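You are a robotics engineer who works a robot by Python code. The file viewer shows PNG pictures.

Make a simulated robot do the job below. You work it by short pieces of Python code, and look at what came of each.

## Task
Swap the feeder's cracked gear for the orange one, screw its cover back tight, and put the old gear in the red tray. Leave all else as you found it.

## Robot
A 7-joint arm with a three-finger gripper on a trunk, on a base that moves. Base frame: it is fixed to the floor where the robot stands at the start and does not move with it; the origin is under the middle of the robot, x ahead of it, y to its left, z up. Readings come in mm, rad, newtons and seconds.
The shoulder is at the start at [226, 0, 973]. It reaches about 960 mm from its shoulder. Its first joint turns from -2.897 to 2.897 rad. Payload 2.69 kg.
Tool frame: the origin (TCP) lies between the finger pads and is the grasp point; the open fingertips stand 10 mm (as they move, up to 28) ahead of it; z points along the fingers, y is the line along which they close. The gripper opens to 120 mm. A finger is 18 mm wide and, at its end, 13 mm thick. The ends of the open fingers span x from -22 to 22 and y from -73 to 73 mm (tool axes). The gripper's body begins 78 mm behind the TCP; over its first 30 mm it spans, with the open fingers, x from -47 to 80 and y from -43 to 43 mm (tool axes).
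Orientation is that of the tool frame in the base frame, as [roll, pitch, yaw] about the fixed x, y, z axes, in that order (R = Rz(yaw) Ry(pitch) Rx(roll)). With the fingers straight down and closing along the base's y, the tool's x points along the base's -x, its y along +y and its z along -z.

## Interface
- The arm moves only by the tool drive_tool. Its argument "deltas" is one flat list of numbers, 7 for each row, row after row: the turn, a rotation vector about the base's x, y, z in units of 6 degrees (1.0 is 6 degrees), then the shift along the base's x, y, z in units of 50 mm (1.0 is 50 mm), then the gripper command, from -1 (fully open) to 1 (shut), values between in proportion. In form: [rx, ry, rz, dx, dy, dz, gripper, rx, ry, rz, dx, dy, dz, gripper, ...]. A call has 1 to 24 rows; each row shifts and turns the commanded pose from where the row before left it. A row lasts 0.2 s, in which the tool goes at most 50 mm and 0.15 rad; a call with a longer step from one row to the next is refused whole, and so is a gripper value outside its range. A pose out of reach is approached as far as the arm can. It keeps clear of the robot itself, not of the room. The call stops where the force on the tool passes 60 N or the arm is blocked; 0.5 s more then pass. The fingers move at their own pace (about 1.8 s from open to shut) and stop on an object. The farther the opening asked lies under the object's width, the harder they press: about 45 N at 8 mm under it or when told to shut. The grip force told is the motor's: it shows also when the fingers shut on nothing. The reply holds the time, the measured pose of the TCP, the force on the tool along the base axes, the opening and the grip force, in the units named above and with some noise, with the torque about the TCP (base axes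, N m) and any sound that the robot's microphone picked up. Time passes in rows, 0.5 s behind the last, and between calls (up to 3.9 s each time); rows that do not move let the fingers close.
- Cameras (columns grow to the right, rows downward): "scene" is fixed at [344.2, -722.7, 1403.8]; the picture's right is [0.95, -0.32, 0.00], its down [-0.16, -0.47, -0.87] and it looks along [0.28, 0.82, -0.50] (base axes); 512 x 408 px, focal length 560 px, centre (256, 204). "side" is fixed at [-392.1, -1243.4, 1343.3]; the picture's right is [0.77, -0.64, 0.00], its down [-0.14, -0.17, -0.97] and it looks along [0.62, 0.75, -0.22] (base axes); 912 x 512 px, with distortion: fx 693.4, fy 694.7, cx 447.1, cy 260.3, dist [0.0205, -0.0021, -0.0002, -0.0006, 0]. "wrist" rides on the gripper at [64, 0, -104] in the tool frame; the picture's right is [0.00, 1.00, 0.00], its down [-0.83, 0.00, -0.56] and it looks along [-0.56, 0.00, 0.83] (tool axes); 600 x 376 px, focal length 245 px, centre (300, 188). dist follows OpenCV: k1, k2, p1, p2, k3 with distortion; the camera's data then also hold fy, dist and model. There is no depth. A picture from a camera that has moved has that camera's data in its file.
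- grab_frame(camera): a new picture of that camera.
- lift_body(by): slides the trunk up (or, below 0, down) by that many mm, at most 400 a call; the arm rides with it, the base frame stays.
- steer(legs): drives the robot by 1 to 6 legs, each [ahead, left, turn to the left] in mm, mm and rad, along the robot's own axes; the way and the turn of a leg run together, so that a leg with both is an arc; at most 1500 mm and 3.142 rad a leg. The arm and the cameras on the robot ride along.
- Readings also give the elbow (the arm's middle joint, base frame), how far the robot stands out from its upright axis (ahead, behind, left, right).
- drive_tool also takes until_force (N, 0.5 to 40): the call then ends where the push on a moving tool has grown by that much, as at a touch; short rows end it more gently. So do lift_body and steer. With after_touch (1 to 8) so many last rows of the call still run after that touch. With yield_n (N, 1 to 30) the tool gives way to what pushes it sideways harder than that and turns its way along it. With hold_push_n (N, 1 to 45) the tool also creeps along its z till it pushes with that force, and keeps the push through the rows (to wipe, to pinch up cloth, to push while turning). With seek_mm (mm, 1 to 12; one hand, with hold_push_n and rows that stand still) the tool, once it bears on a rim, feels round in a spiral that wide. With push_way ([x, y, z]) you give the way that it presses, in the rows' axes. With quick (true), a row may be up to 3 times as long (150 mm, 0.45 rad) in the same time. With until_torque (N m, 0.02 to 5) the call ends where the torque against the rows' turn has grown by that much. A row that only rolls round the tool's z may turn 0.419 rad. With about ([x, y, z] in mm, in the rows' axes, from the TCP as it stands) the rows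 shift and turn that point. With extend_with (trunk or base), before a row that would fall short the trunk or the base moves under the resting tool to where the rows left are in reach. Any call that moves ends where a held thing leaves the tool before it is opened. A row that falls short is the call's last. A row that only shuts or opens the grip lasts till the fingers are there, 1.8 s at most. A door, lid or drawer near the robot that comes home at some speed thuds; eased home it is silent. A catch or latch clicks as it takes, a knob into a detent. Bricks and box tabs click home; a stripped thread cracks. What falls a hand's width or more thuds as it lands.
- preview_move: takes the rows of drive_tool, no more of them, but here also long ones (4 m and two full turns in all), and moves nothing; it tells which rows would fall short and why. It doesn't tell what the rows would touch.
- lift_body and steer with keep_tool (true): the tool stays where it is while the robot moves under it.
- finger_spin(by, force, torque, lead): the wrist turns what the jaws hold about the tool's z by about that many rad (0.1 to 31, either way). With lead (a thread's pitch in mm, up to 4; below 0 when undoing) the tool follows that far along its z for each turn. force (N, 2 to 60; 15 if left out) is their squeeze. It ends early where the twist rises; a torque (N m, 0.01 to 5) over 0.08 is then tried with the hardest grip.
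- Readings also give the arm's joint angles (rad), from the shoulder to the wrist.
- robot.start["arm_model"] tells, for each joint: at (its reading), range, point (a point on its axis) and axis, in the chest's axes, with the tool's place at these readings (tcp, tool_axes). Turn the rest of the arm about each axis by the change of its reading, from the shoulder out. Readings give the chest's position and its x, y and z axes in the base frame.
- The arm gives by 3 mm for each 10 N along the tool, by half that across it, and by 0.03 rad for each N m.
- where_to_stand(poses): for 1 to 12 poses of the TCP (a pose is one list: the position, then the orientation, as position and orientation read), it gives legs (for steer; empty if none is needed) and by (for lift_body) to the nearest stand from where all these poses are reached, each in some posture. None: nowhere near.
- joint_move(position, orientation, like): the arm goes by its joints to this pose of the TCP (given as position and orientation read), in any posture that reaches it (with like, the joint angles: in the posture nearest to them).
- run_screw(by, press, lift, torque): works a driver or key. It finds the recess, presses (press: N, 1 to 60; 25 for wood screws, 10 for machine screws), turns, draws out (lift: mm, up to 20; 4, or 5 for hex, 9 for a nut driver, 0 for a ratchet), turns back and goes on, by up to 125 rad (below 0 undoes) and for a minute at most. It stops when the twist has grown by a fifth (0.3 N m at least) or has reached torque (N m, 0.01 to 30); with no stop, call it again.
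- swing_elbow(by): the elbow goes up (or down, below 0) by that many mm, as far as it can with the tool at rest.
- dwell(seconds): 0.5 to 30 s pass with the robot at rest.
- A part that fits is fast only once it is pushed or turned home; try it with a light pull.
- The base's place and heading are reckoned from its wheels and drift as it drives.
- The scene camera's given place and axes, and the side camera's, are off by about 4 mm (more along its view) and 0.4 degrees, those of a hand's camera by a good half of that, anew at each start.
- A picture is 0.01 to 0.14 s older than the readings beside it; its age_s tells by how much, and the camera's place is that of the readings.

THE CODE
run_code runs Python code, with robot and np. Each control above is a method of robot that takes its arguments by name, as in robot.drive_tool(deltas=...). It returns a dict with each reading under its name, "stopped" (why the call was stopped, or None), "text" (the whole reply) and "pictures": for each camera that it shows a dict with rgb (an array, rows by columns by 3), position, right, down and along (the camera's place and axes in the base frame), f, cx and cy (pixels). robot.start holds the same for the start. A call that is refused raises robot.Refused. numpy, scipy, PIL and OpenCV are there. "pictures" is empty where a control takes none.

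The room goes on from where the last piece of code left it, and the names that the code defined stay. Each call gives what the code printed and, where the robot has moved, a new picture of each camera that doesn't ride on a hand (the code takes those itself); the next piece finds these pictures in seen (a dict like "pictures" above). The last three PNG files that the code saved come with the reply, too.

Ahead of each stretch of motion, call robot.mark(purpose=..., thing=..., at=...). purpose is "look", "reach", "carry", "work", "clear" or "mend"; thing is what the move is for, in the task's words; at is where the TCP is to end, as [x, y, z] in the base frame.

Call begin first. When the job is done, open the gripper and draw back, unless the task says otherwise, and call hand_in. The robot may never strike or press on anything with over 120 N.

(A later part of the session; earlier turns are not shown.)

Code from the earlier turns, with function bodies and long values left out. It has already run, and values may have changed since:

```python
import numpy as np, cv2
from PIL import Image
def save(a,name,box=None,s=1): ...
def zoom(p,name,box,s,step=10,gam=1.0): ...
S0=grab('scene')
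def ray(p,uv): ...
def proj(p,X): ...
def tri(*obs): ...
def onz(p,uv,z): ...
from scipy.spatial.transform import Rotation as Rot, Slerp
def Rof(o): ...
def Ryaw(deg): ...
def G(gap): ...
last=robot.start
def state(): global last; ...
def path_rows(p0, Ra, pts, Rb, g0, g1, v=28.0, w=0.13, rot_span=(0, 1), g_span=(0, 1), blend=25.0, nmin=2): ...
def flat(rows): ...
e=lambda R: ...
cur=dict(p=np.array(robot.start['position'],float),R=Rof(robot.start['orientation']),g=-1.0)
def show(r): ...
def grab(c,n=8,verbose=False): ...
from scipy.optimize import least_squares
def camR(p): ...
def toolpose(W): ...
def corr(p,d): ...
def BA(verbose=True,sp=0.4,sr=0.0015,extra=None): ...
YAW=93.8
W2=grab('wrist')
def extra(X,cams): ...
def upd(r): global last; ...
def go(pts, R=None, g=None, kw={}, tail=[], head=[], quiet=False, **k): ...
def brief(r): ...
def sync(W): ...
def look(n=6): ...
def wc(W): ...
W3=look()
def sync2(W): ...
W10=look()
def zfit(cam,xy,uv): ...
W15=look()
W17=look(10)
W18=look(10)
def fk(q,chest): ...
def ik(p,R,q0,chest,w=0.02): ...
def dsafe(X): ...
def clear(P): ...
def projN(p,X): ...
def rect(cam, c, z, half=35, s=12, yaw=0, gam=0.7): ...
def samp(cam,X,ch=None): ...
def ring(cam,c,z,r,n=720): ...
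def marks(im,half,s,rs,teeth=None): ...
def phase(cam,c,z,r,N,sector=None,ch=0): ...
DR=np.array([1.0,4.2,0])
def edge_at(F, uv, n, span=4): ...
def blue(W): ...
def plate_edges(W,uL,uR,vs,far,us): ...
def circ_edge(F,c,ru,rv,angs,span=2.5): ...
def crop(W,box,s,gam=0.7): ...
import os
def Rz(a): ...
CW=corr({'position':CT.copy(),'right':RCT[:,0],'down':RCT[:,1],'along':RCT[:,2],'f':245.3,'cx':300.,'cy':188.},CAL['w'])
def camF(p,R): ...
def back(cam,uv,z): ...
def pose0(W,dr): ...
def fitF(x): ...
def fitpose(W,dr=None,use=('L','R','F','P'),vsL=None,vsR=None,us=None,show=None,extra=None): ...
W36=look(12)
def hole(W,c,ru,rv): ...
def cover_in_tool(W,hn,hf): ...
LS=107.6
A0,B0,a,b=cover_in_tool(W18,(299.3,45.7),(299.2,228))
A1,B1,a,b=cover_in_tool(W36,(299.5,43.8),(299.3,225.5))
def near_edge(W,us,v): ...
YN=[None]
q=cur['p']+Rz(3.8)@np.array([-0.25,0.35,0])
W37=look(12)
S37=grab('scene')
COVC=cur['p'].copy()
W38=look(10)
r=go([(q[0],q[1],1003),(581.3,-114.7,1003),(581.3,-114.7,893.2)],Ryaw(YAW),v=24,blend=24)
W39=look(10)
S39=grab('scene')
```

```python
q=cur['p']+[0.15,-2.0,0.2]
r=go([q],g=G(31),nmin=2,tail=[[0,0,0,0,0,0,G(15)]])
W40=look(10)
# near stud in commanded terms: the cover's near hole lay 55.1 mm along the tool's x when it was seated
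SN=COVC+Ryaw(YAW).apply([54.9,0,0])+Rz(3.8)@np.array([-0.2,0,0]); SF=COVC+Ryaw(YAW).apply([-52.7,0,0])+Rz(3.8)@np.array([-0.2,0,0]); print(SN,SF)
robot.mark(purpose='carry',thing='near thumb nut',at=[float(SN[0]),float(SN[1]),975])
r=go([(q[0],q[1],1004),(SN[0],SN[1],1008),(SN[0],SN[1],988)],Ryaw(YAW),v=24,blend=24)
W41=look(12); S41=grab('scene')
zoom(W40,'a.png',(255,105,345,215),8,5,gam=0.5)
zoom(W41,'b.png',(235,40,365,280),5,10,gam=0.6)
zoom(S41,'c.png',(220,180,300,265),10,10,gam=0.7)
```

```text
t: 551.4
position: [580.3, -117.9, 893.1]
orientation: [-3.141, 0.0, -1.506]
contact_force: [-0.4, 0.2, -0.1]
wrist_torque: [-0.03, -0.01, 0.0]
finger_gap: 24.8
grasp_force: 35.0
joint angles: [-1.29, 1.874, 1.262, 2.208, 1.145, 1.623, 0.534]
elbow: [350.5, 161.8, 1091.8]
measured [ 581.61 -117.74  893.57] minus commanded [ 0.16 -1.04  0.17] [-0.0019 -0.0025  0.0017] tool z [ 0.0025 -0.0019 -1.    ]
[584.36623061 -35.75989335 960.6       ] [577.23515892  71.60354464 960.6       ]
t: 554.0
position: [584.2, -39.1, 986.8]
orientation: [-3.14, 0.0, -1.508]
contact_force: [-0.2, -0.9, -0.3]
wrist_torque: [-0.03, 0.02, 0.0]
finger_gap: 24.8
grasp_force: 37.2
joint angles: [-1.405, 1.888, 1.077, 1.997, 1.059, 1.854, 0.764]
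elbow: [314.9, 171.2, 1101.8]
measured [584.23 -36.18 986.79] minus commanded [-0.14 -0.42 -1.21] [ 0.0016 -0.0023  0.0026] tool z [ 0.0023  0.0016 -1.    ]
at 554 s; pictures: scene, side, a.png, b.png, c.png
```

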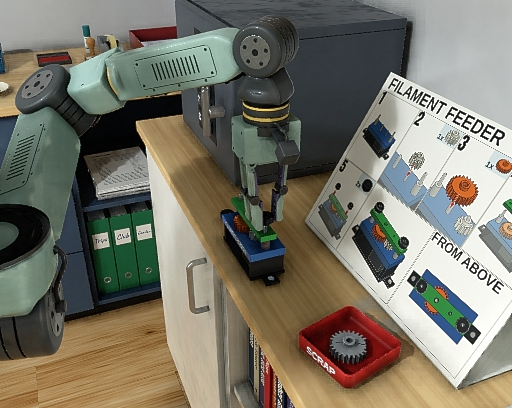

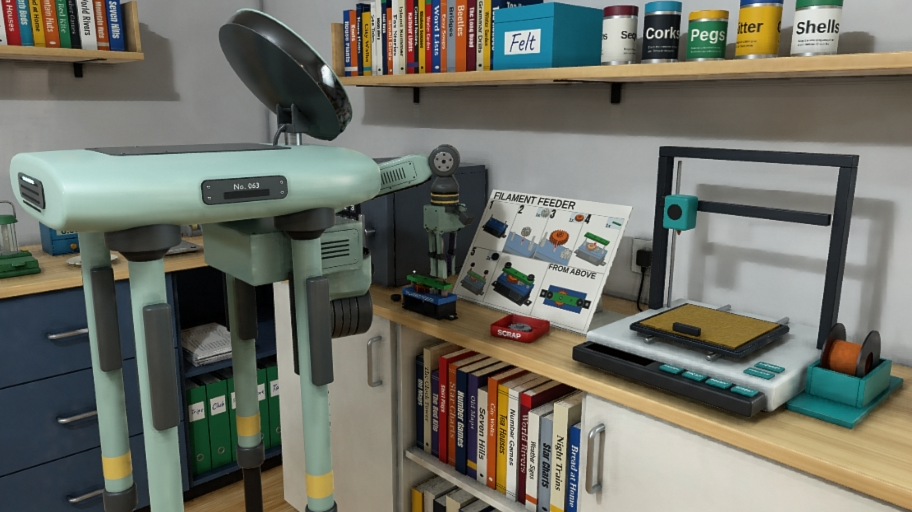

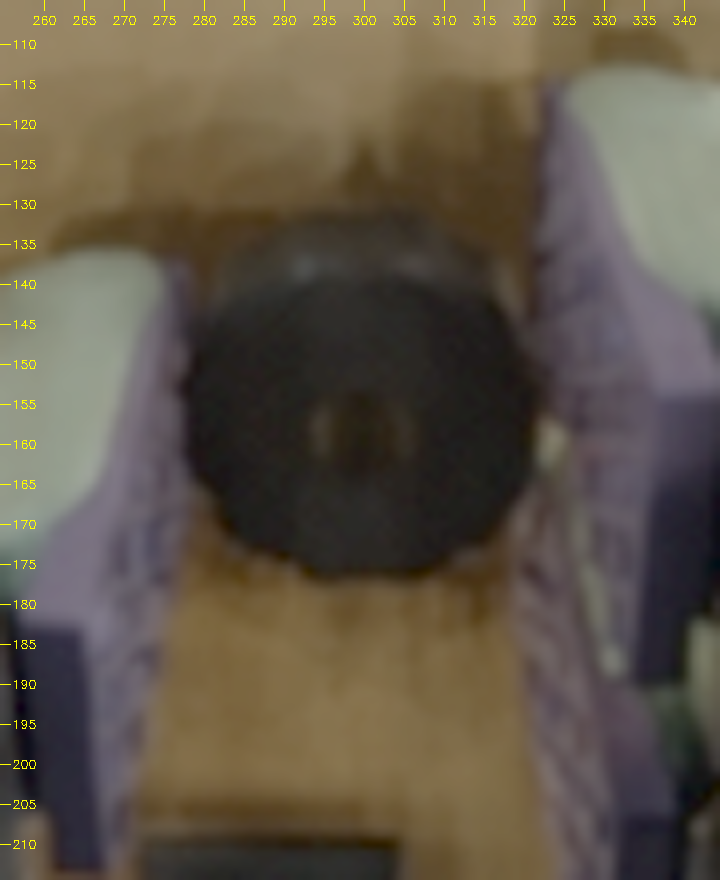

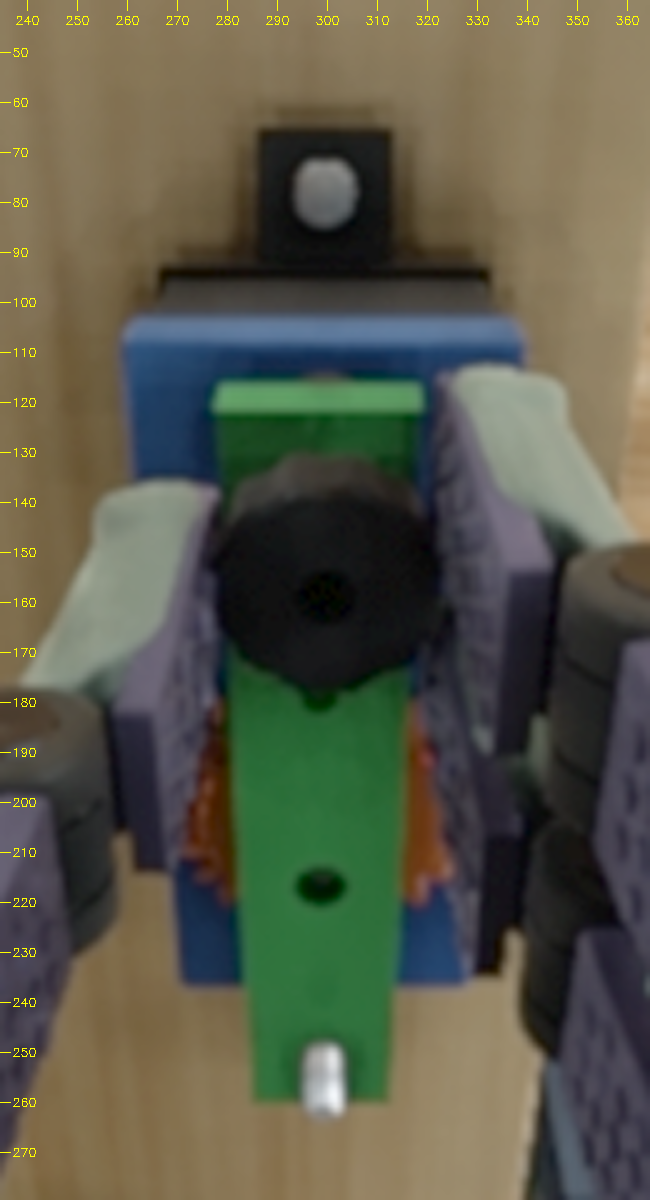

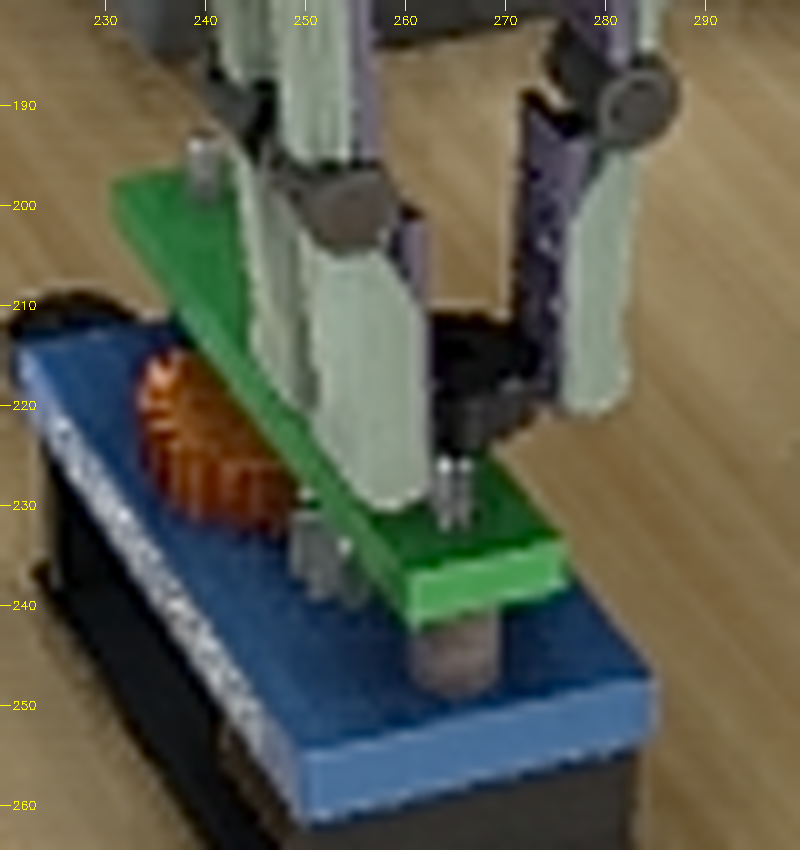

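```python
def lum(W): return np.log(W['rgb'].astype(float).mean(2)+12)
# segments in the feeder frame: name, axis that is constant, z, value, range along it, feature, direction in the picture
def seg_pts(W,c,segs,span):
    out={}; Fs={'b':blue(W),'d':-100*lum(W)}
    for nm,(axc,z,val,ts,f,n) in segs.items():
        P=[[val,t,z] if axc==0 else [t,val,z] for t in ts]
        out[nm]=np.array([edge_at(Fs[f],projN(c,np.array(x,float)),n,span)[0] for x in P])
    return out
def regist(W,dr,segs,d0=(0,1,0,0,0.001,0),learn=False,show=None,box=(40,280,235,365),fix=False):
    p0,R0_=pose0(W,dr); d=np.array(d0,float); mk=lambda d:(p0+d[:3],Rot.from_rotvec(d[3:]).as_matrix()@R0_)
    for it in range(3):
        pts=seg_pts(W,camF(*mk(d)),segs,3 if it==0 else 1.8)
        def f(d):
            c=camF(*mk(d)); r=list(d[:2]/3)+[d[2]/0.9,d[3]/0.0018,(d[4]-0.001)/0.0018,d[5]/0.01]
            for nm,(axc,z,val,ts,_,n) in segs.items():
                if learn and nm in learn: continue
                r+=list((back(c,pts[nm],z)[:,axc]-val)/0.25)
            return np.array(r)
        s=least_squares(f,d,loss='soft_l1'); d=s.x
    p,R=mk(d); c=camF(p,R)
    med={nm:round(float(np.median(back(c,pts[nm],segs[nm][1])[:,segs[nm][0]])),2) for nm in segs}
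    print('d',d.round(3),'cost',round(s.cost,1),'TCP',p.round(2),'yaw',np.degrees(np.arctan2(-R[1,0],-R[0,0])).round(2),med)
    if show:
        y0,y1,x0,x1=box; im=cv2.resize((255*(W['rgb'][y0:y1,x0:x1]/255.)**0.7).astype(np.uint8),None,fx=4,fy=4,interpolation=cv2.INTER_CUBIC)
        for v in pts.values():
            for q_ in v: cv2.circle(im,(int((q_[0]-x0+.5)*4),int((q_[1]-y0+.5)*4)),2,(255,0,0),-1)
        Image.fromarray(im).save(show)
    return p,R,med
segsN={'L':(0,910.5,29.33,(-75,-73,-71,-69,-67,-65,-63,30,35,40,45,48),'b',(-1,0)),
 'F':(1,910.5,51.16,(-26,-24,-22,-20,20,22,24),'b',(0,1)),
 'N':(1,900.5,-78.1,(-24,-20,-16,-12,-8,8,12,16,20),'b',(0,-1)),
 'tabN':(1,862.3,-99.8,(-8,-5,-2,2,5,8),'d',(0,-1)),
 'tabL':(0,862.3,11.4,(-97,-94,-91,-88,-85),'d',(-1,0)),
 'tabR':(0,862.3,-11.4,(-97,-94,-91,-88,-85),'d',(1,0))}
def nut_c(W,c0,ztop):
    # fit the lobed rim's far half and flanks, in the tool frame
    F=-100*lum(W); P=circ_edge(F,c0,22.3,18.2,range(25,156,4),2.5); Q=back(CW,P,ztop)
    s=least_squares(lambda x:np.hypot(Q[:,0]-x[0],Q[:,1]-x[1])-12.45,[0,0],loss='soft_l1',f_scale=0.4); return np.r_[s.x,ztop]
for nm,W,dr,c0,hc in (('W2',W2,0*DR,(300.5,157.5),(300.6,157.3)),('W3',W3,0*DR,(298.3,161.8),(298.3,161.9)),('W41',W41,DR,(299.7,159),(299.7,159.1))):
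    p,R,med=regist(W,dr,segsN,show=nm+'.png')
    zt=p[2]-953.5 if nm!='W41' else 17.4
    a=nut_c(W,c0,zt); b=back(CW,hc,zt)[0]
    print(nm,'nut in tool',a.round(2),b.round(2),'in F',(p+R@a).round(2),(p+R@b).round(2))
```

```text
d [-2.140e-01  2.297e+00  2.410e+00 -2.500e-02 -2.000e-03 -1.000e-02] cost 42.2 TCP [-8.0000e-02 -6.1460e+01  9.7151e+02] yaw 89.56 {'L': 29.29, 'F': 51.29, 'N': -78.31, 'tabN': -99.41, 'tabL': 11.7, 'tabR': -11.73}
W2 nut in tool [ 2.41 -0.94 18.01] [ 1.66  0.63 18.01] in F [ 9.4000e-01 -6.4300e+01  9.5357e+02] [-6.2000e-01 -6.3540e+01  9.5354e+02]
d [-9.240e-01  4.025e+00  2.804e+00 -2.800e-02 -2.000e-03 -1.100e-02] cost 52.6 TCP [ -1.47 -64.51 972.66] yaw 89.48 {'L': 29.25, 'F': 51.3, 'N': -78.41, 'tabN': -99.41, 'tabL': 11.96, 'tabR': -11.73}
W3 nut in tool [-2.9  -0.29 19.16] [-1.8  -0.65 19.16] in F [ -1.05 -62.1  953.43] [-7.0000e-01 -6.3210e+01  9.5346e+02]
d [-4.370e-01  3.699e+00  1.865e+00 -2.600e-02 -3.000e-03 -1.100e-02] cost 37.7 TCP [-6.7000e-01 -6.3260e+01  9.8866e+02] yaw 89.5 {'L': 29.33, 'F': 51.16, 'N': -78.33, 'tabN': -99.39, 'tabL': 11.48, 'tabR': -11.75}
W41 nut in tool [ 1.23  0.35 17.4 ] [ 0.87  0.14 17.4 ] in F [-9.4000e-01 -6.4910e+01  9.7129e+02] [-7.3000e-01 -6.4550e+01  9.7129e+02]
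at 554 s; pictures: W2.png, W3.png, W41.png
```

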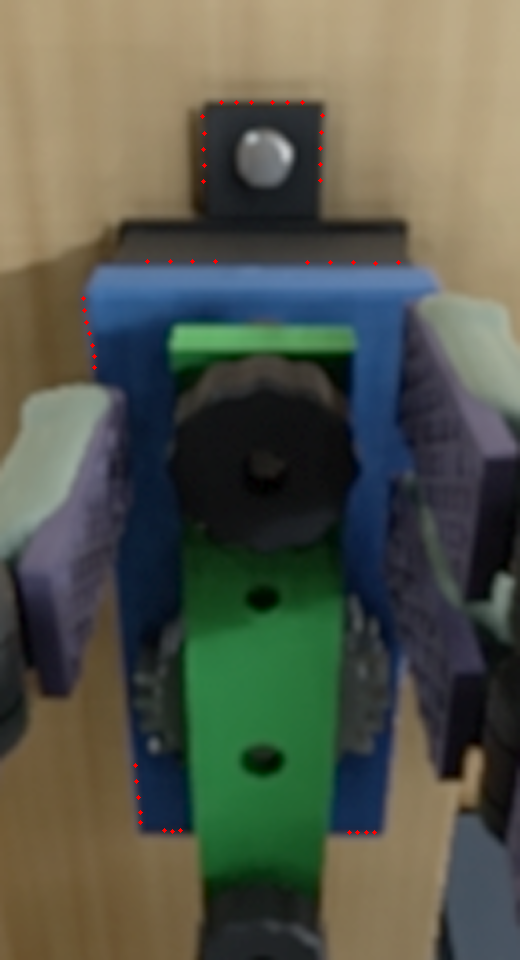

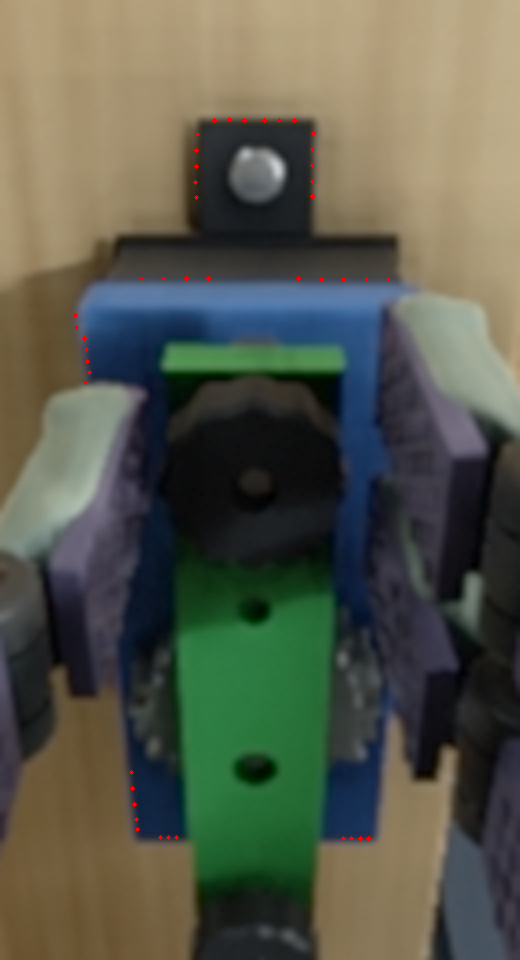

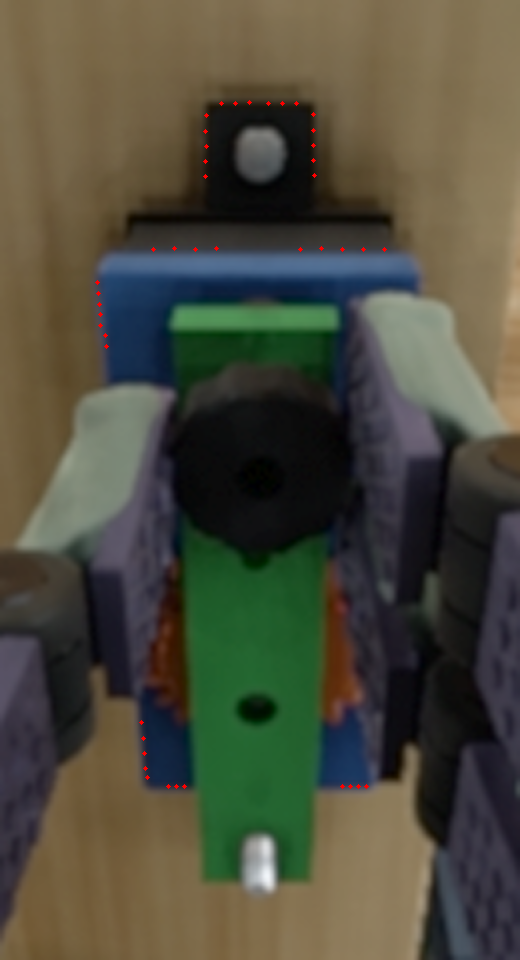

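```python
def learn(W,dr,segs,d=np.zeros(6)):
    p,R=pose0(W,dr); c=camF(p+d[:3],Rot.from_rotvec(d[3:]).as_matrix()@R); segs=dict(segs)
    for span in (5,2):
        pts=seg_pts(W,c,segs,span)
        for nm,sg in segs.items(): segs[nm]=sg[:2]+(float(np.median(back(c,pts[nm],sg[1])[:,sg[0]])),)+sg[3:]
    print({k:round(v[2],2) for k,v in segs.items()}); return segs
segsN['N']=(1,898.5,-78.1)+segsN['N'][3:]
segsN=learn(W2,0*DR,segsN)
for nm,W,dr,hc in (('W2',W2,0*DR,(300.6,157.3)),('W3',W3,0*DR,(298.3,161.9)),('W41',W41,DR,(299.7,159.1))):
    p,R,med=regist(W,dr,segsN,d0=(0,0.5,0,0,0,0))
    zt=p[2]-953.5 if nm!='W41' else 17.4
    b=back(CW,hc,zt)[0]
    print(nm,'nut in tool',b.round(2),'in F',(p+R@b).round(2),'bottom',(p+R@(b+[0,0,15])).round(2))
Image.fromarray(np.hstack([crop(W3,(272,130,328,186),10,0.45),crop(W41,(272,130,328,186),10,0.45),crop(W40,(272,130,328,186),10,0.45)])).save('a.png'); os.remove('tmp.png')
```

```text
{'L': 28.75, 'F': 50.88, 'N': -79.13, 'tabN': -99.38, 'tabL': 14.65, 'tabR': -11.32}
d [-0.155 -0.077 -0.027  0.001 -0.002 -0.004] cost 9.1 TCP [-2.0000e-02 -6.3840e+01  9.6907e+02] yaw 89.94 {'L': 28.74, 'F': 50.86, 'N': -79.13, 'tabN': -99.38, 'tabL': 14.57, 'tabR': -11.39}
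W2 nut in tool [ 2.89  0.62 15.57] in F [-5.6000e-01 -6.6690e+01  9.5349e+02] bottom [-4.7000e-01 -6.6650e+01  9.3849e+02]
d [-1.14   1.534  0.024 -0.    -0.006 -0.005] cost 19.7 TCP [ -1.68 -67.   969.88] yaw 89.83 {'L': 28.75, 'F': 50.87, 'N': -79.21, 'tabN': -99.35, 'tabL': 14.41, 'tabR': -11.24}
W3 nut in tool [-0.33 -0.63 16.38] in F [-9.0000e-01 -6.6640e+01  9.5351e+02] bottom [-7.7000e-01 -6.6600e+01  9.3851e+02]
d [-0.411  0.818 -0.643  0.001  0.    -0.007] cost 14.7 TCP [-6.4000e-01 -6.6140e+01  9.8615e+02] yaw 89.75 {'L': 28.71, 'F': 50.86, 'N': -79.13, 'tabN': -99.37, 'tabL': 14.92, 'tabR': -11.81}
W41 nut in tool [ 0.87  0.14 17.4 ] in F [-7.4000e-01 -6.6970e+01  9.6875e+02] bottom [-7.1000e-01 -6.6940e+01  9.5375e+02]
at 554 s; pictures: a.png
```

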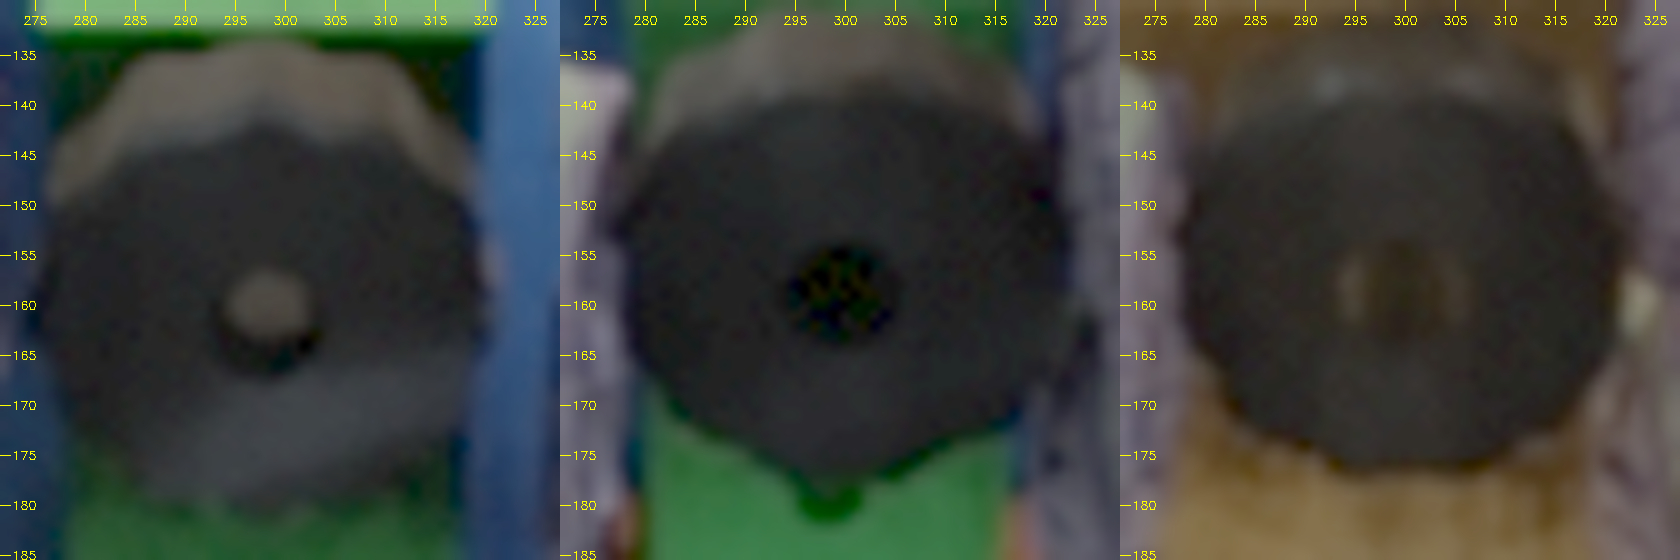

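```python
robot.mark(purpose='work',thing='near thumb nut',at=[float(SN[0]),float(SN[1]),971])
q=cur['p']+[0,0.2,0]
r=go([(q[0],q[1],970)],v=3,kw=dict(until_force=6))
W42=look(12); S42=grab('scene')
p,R,med=regist(W42,DR,segsN,d0=(0,0.5,0,0,0,0)); print((p+R@np.array([0.87,0.14,17.4])).round(2))
zoom(W42,'b.png',(255,105,345,215),8,5,gam=0.5)
zoom(S42,'c.png',(220,180,300,265),10,10,gam=0.7)
```

```text
t: 556.0
position: [583.7, -37.8, 974.7]
orientation: [3.138, -0.002, -1.509]
contact_force: [0.3, -1.0, -0.1]
wrist_torque: [0.01, 0.1, -0.07]
finger_gap: 24.8
grasp_force: 37.6
joint angles: [-1.408, 1.871, 1.096, 2.016, 1.077, 1.841, 0.761]
elbow: [309.7, 171.7, 1100.6]
stopped in row 7: the force on the tool changed by as much as was asked; the commanded pose now lies on the row's line, as far along as the tool got
measured [584.23 -36.81 974.8 ] minus commanded [0.53 0.99 0.1 ] [ 0.0006 -0.0029  0.0057] tool z [-5.0e-04 -1.6e-03 -1.0e+00]
d [ 0.03   2.022  0.302 -0.     0.    -0.005] cost 31.7 TCP [-2.400e-01 -6.557e+01  9.751e+02] yaw 89.8 {'L': 28.77, 'F': 50.94, 'N': -79.19, 'tabN': -99.25, 'tabL': 15.84, 'tabR': -11.98}
[-4.000e-01 -6.647e+01  9.577e+02]
at 556 s; pictures: scene, side, b.png, c.png
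```

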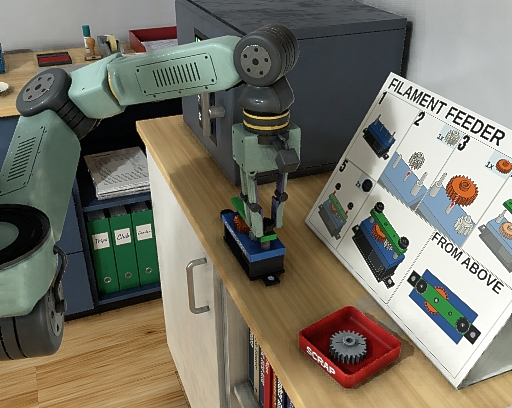

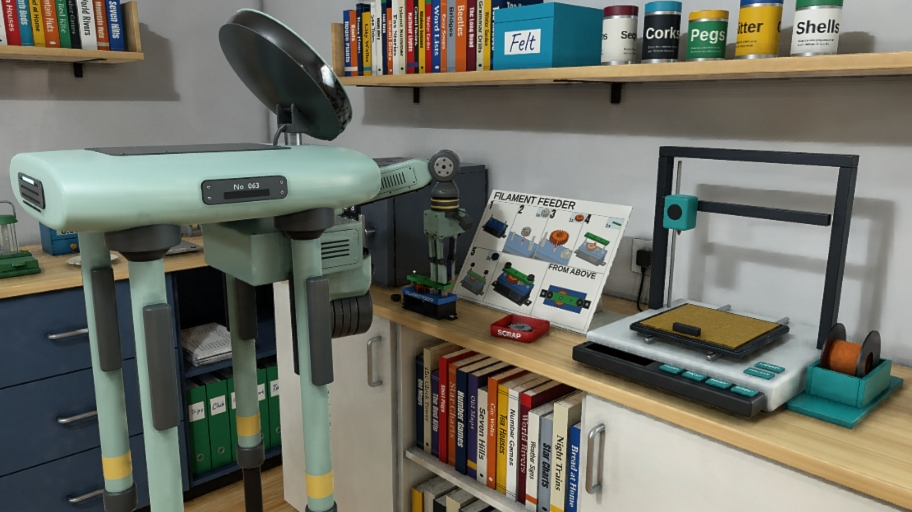

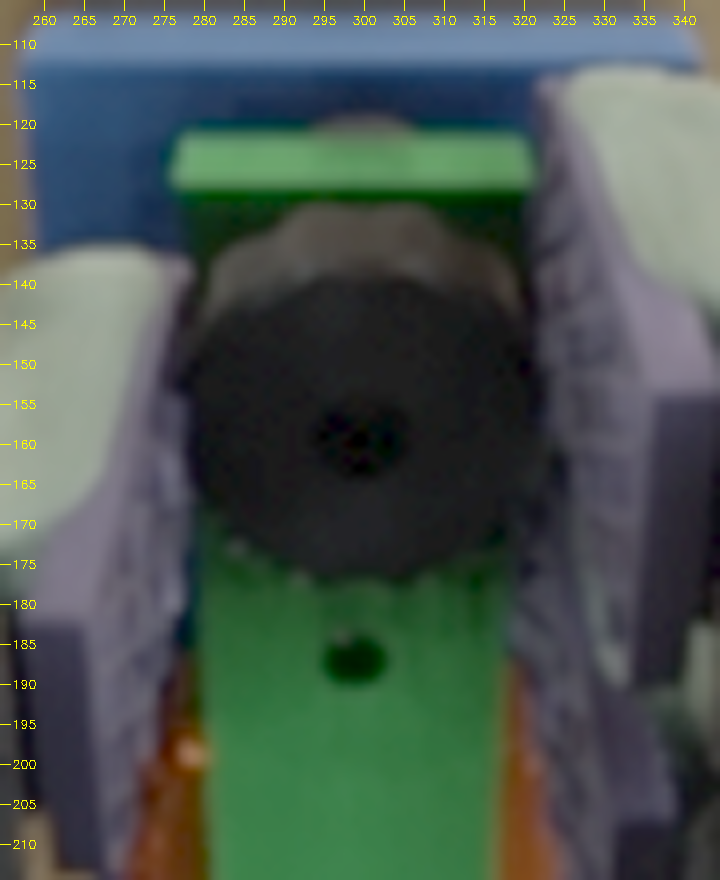

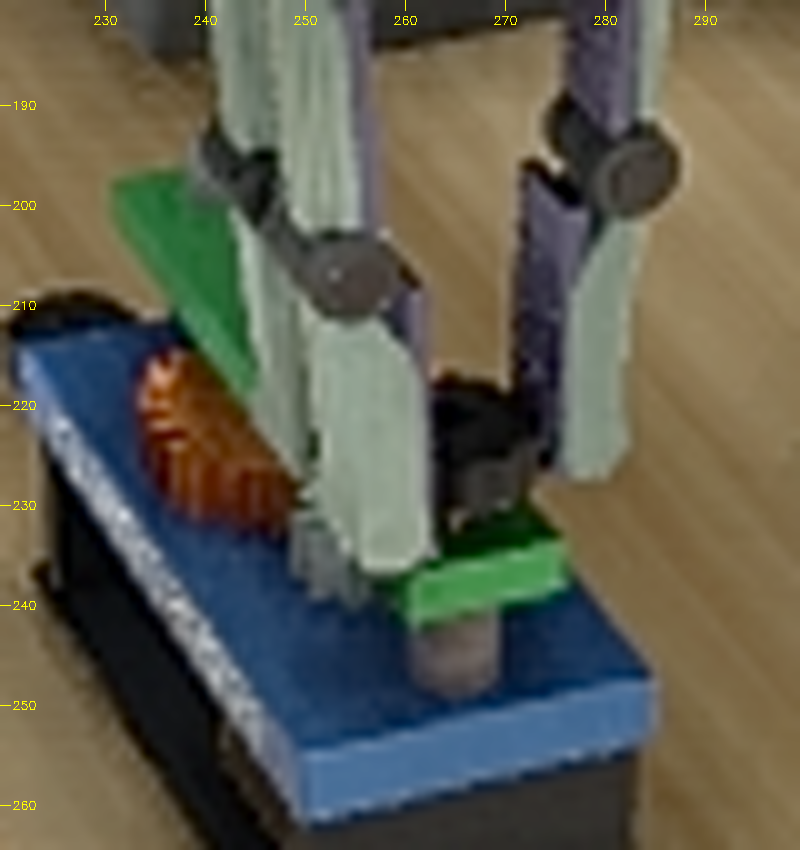

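```python
def spin(**k):
    r=robot.finger_spin(**k); upd(r)
    print({k:r.get(k) for k in ['stopped','t','position','orientation','mean force','wrist_torque','finger_gap','fingers rolled','strokes','elbow']})
    print([l for l in r['text'].split('\n') if l.split(':')[0] not in ('t','position','orientation','contact_force','mean force','wrist_torque','finger_gap','grasp_force','joint angles','elbow','trunk travel left (down, up)','robot x, y, heading','stands out','chest position','chest axes','fingers rolled','strokes')])
    return r
r=spin(by=31,lead=1.0,force=15,torque=0.5)
W43=look(10); S43=grab('scene')
zoom(W43,'b.png',(255,105,345,215),8,5,gam=0.5)
zoom(S43,'c.png',(220,180,300,265),10,10,gam=0.7)
```

```text
{'stopped': None, 't': 618.4, 'position': [583.7, -38.2, 970.8], 'orientation': [3.133, 0.005, 2.842], 'mean force': [-0.07, -0.11, -0.11], 'wrist_torque': [-0.01, 0.02, 0.01], 'finger_gap': 37.6, 'fingers rolled': 11.345, 'strokes': 8, 'elbow': [349.9, 178.0, 1040.3]}
[]
measured [585.25 -37.67 972.61] minus commanded [ 1.55  0.13 -2.09] [ 0.0084 -0.0036 -1.9267] tool z [ 0.0068  0.0056 -1.    ]
at 618 s; pictures: scene, side, b.png, c.png
```

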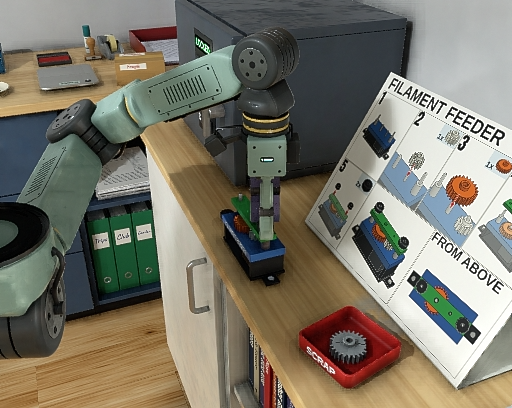

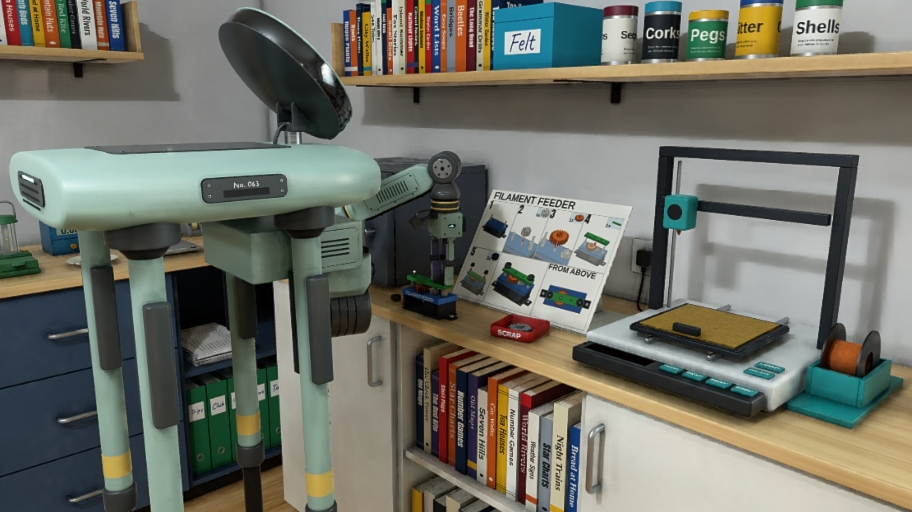

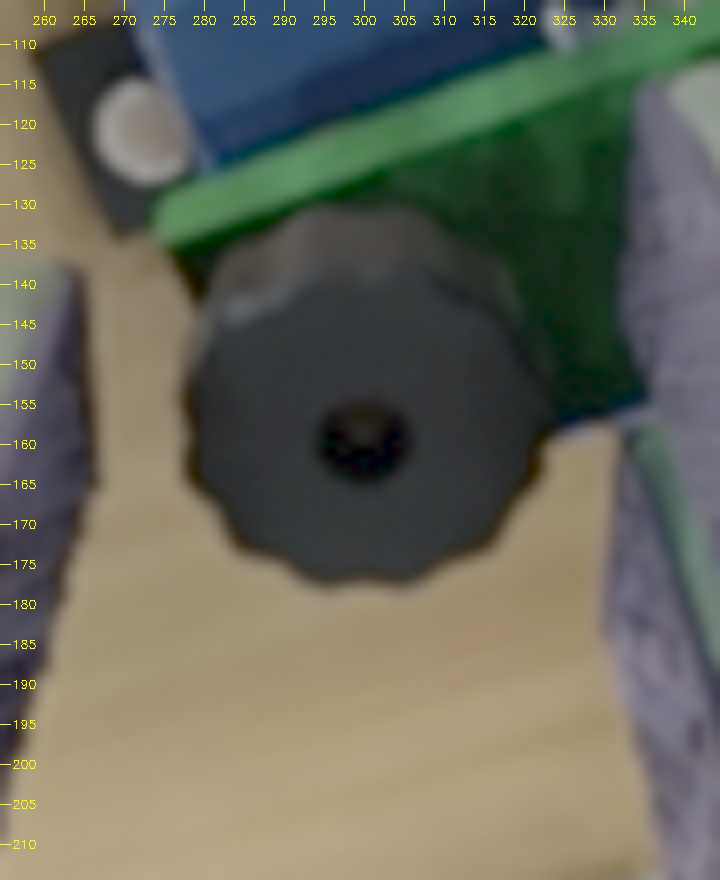

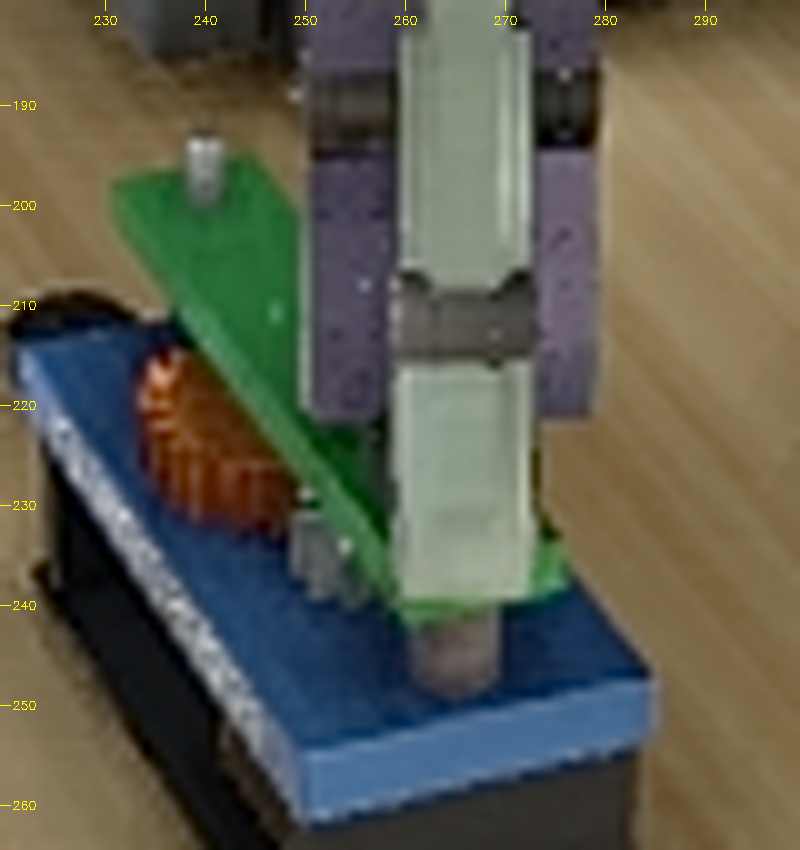

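```python
r=spin(by=31,lead=1.0,force=15,torque=0.5)
W44=look(10); S44=grab('scene')
zoom(W44,'b.png',(255,105,345,215),8,5,gam=0.5)
zoom(S44,'c.png',(220,180,300,265),10,10,gam=0.7)
```

```text
{'stopped': None, 't': 680.6, 'position': [584.4, -37.4, 968.1], 'orientation': [-3.132, 0.008, 2.844], 'mean force': [-0.09, -0.22, -0.14], 'wrist_torque': [0.01, 0.0, 0.0], 'finger_gap': 37.6, 'fingers rolled': 8.378, 'strokes': 8, 'elbow': [343.0, 179.4, 1035.6]}
[]
measured [584.85 -38.39 967.53] minus commanded [ 1.15 -0.59 -7.17] [-0.0028 -0.0219 -1.9271] tool z [ 0.0078 -0.0127 -0.9999]
at 681 s; pictures: scene, side, b.png, c.png
```

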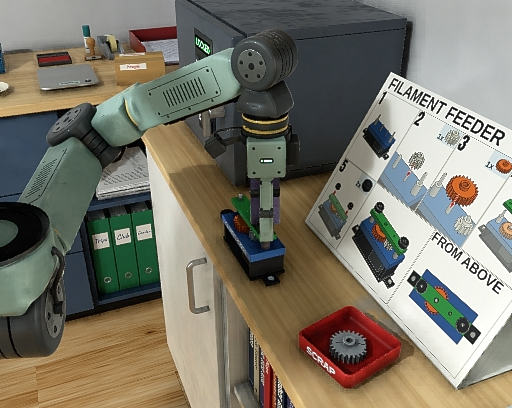

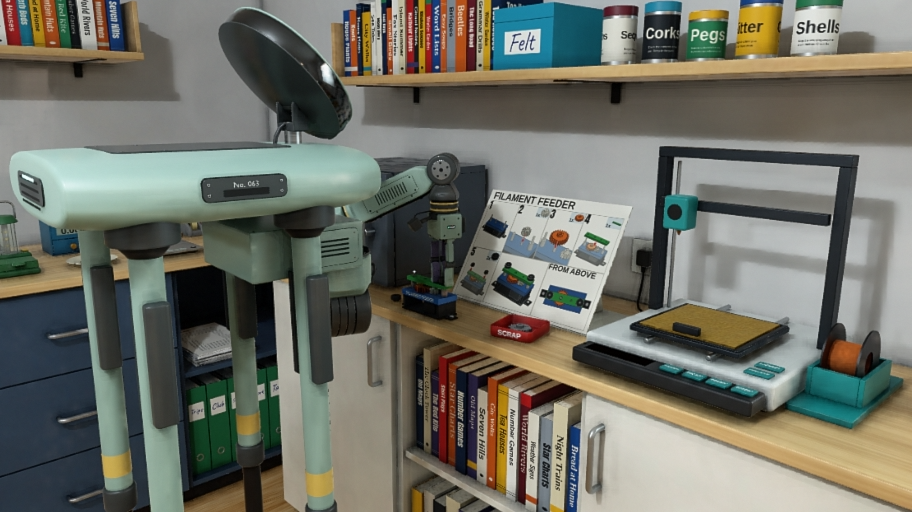

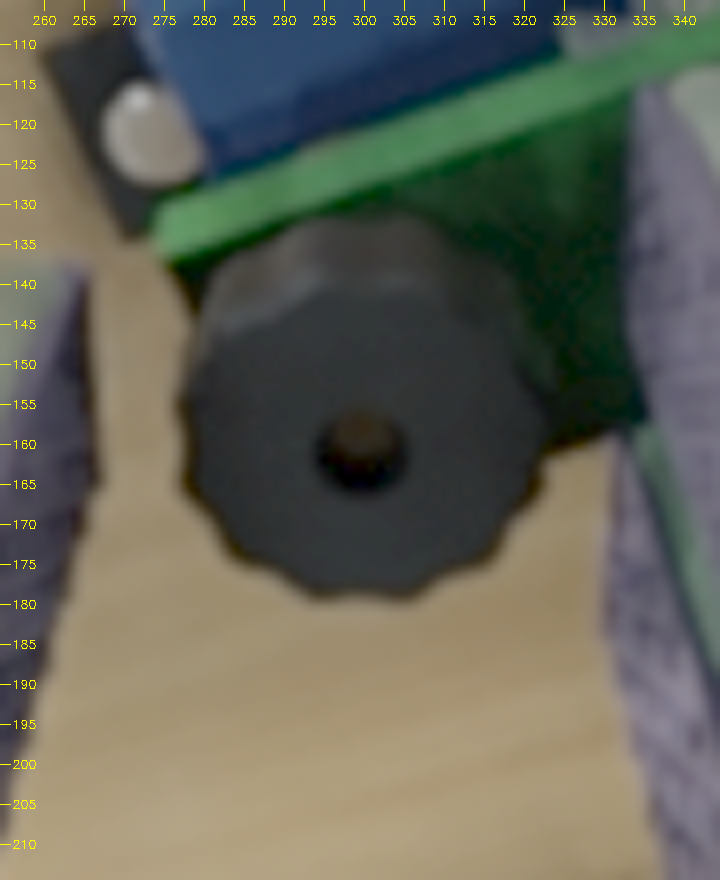

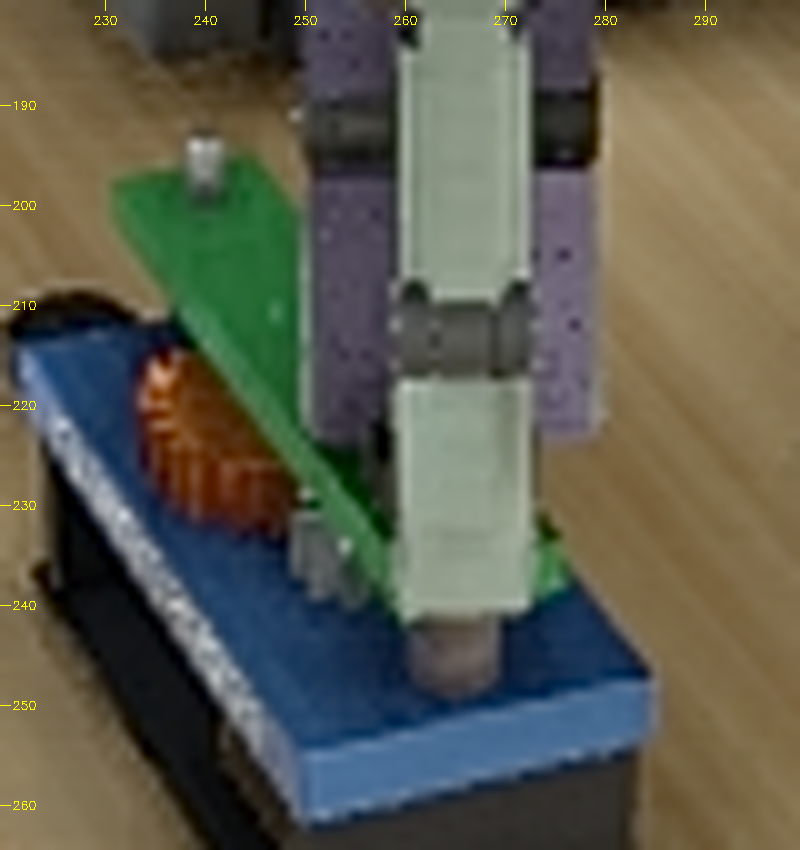

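```python
def level(W,dz,shift=(0,0)):
    sync2(W); cur['g']=G(last['finger_gap']); z=cur['R'].apply([0,0,1]); rv=np.cross(z,[0,0,-1]); R=Rot.from_rotvec(rv)*cur['R']
    pt=cur['p']+cur['R'].apply([0,0,20])-R.apply([0,0,20])+[shift[0],shift[1],dz]
    return go([pt],R,nmin=2,quiet=True)
r=level(W44,3.2); print(r['position'],r['orientation'],r['finger_gap'])
r=spin(by=31,lead=1.0,force=15,torque=0.5)
W45=look(10); S45=grab('scene')
zoom(W45,'b.png',(255,105,345,215),8,5,gam=0.5)
zoom(S45,'c.png',(220,180,300,265),10,10,gam=0.7)
```

```text
[583.4, -38.0, 970.7] [3.139, 0.0, 2.844] 37.6
{'stopped': 'the twist at the wrist rose to the torque asked for', 't': 734.6, 'position': [583.9, -37.5, 970.6], 'orientation': [3.135, 0.014, 2.976], 'mean force': [0.0, 0.29, -0.33], 'wrist_torque': [0.02, -0.02, 0.01], 'finger_gap': 37.6, 'fingers rolled': 5.62, 'strokes': 7, 'elbow': [347.8, 178.6, 1038.8]}
['stopped: the twist at the wrist rose to the torque asked for']
measured [584.78 -37.68 971.69] minus commanded [-0.12  0.    0.22] [-0.0009 -0.0155  0.136 ] tool z [ 1.550e-02  2.000e-04 -9.999e-01]
at 735 s; pictures: scene, side, b.png, c.png
```

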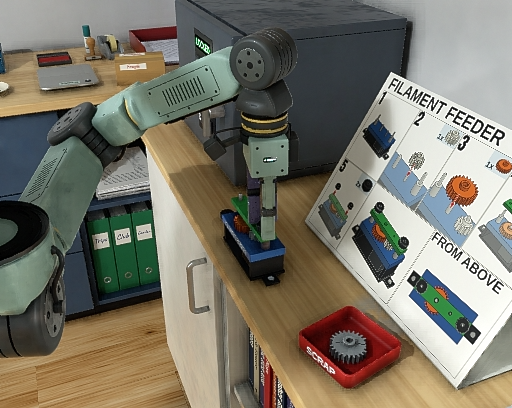

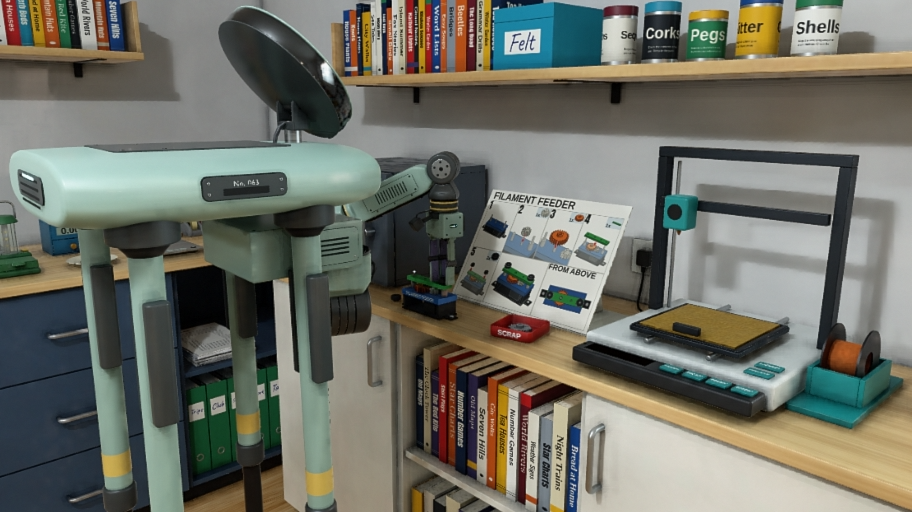

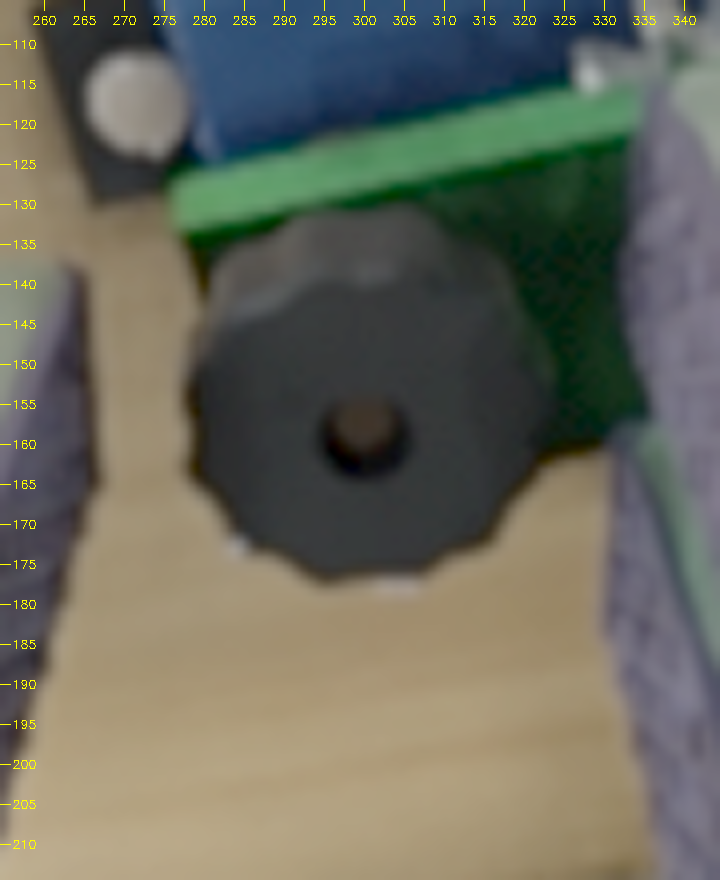

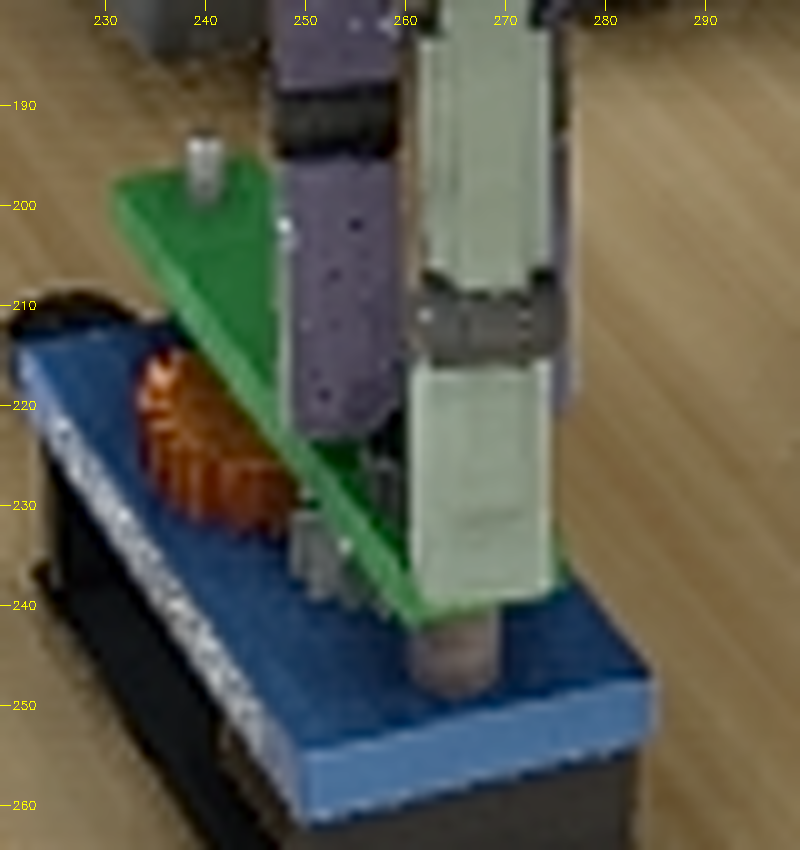

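```python
sync2(W45); cur['g']=G(last['finger_gap']); p=cur['p'].copy()
robot.mark(purpose='reach',thing='far thumb nut',at=[572.8,141.4,893.5])
r=go([(p[0],p[1],1008),(572.8,141.4,1008),(572.8,141.4,893.6)],Ryaw(YAW),G(41),v=26,w=0.148,blend=28,rot_span=(0.0,0.93),g_span=(0.15,0.4))
W46=look(10); S46=grab('scene')
Image.fromarray(np.hstack([crop(W15,(255,105,345,215),8,0.5),crop(W46,(255,105,345,215),8,0.5)])).save('a.png'); os.remove('tmp.png')
Image.fromarray(np.hstack([crop(S0,(240,205,290,255),16,0.6),crop(S46,(240,205,290,255),16,0.6)])).save('b.png'); os.remove('tmp.png')
```

```text
t: 738.5
position: [571.4, 140.4, 891.5]
orientation: [3.14, 0.002, -1.505]
contact_force: [0.3, -0.5, 0.5]
wrist_torque: [-0.05, 0.03, -0.02]
finger_gap: 41.5
grasp_force: 0.0
joint angles: [-1.7, 1.878, 1.388, 1.883, 1.223, 1.646, 1.285]
elbow: [216.6, 183.0, 1086.9]
measured [573.29 140.25 893.4 ] minus commanded [ 0.49 -1.15 -0.2 ] [0.0029 0.0025 0.0031] tool z [-0.0025  0.0029 -1.    ]
at 738 s; pictures: scene, side, a.png, b.png
```

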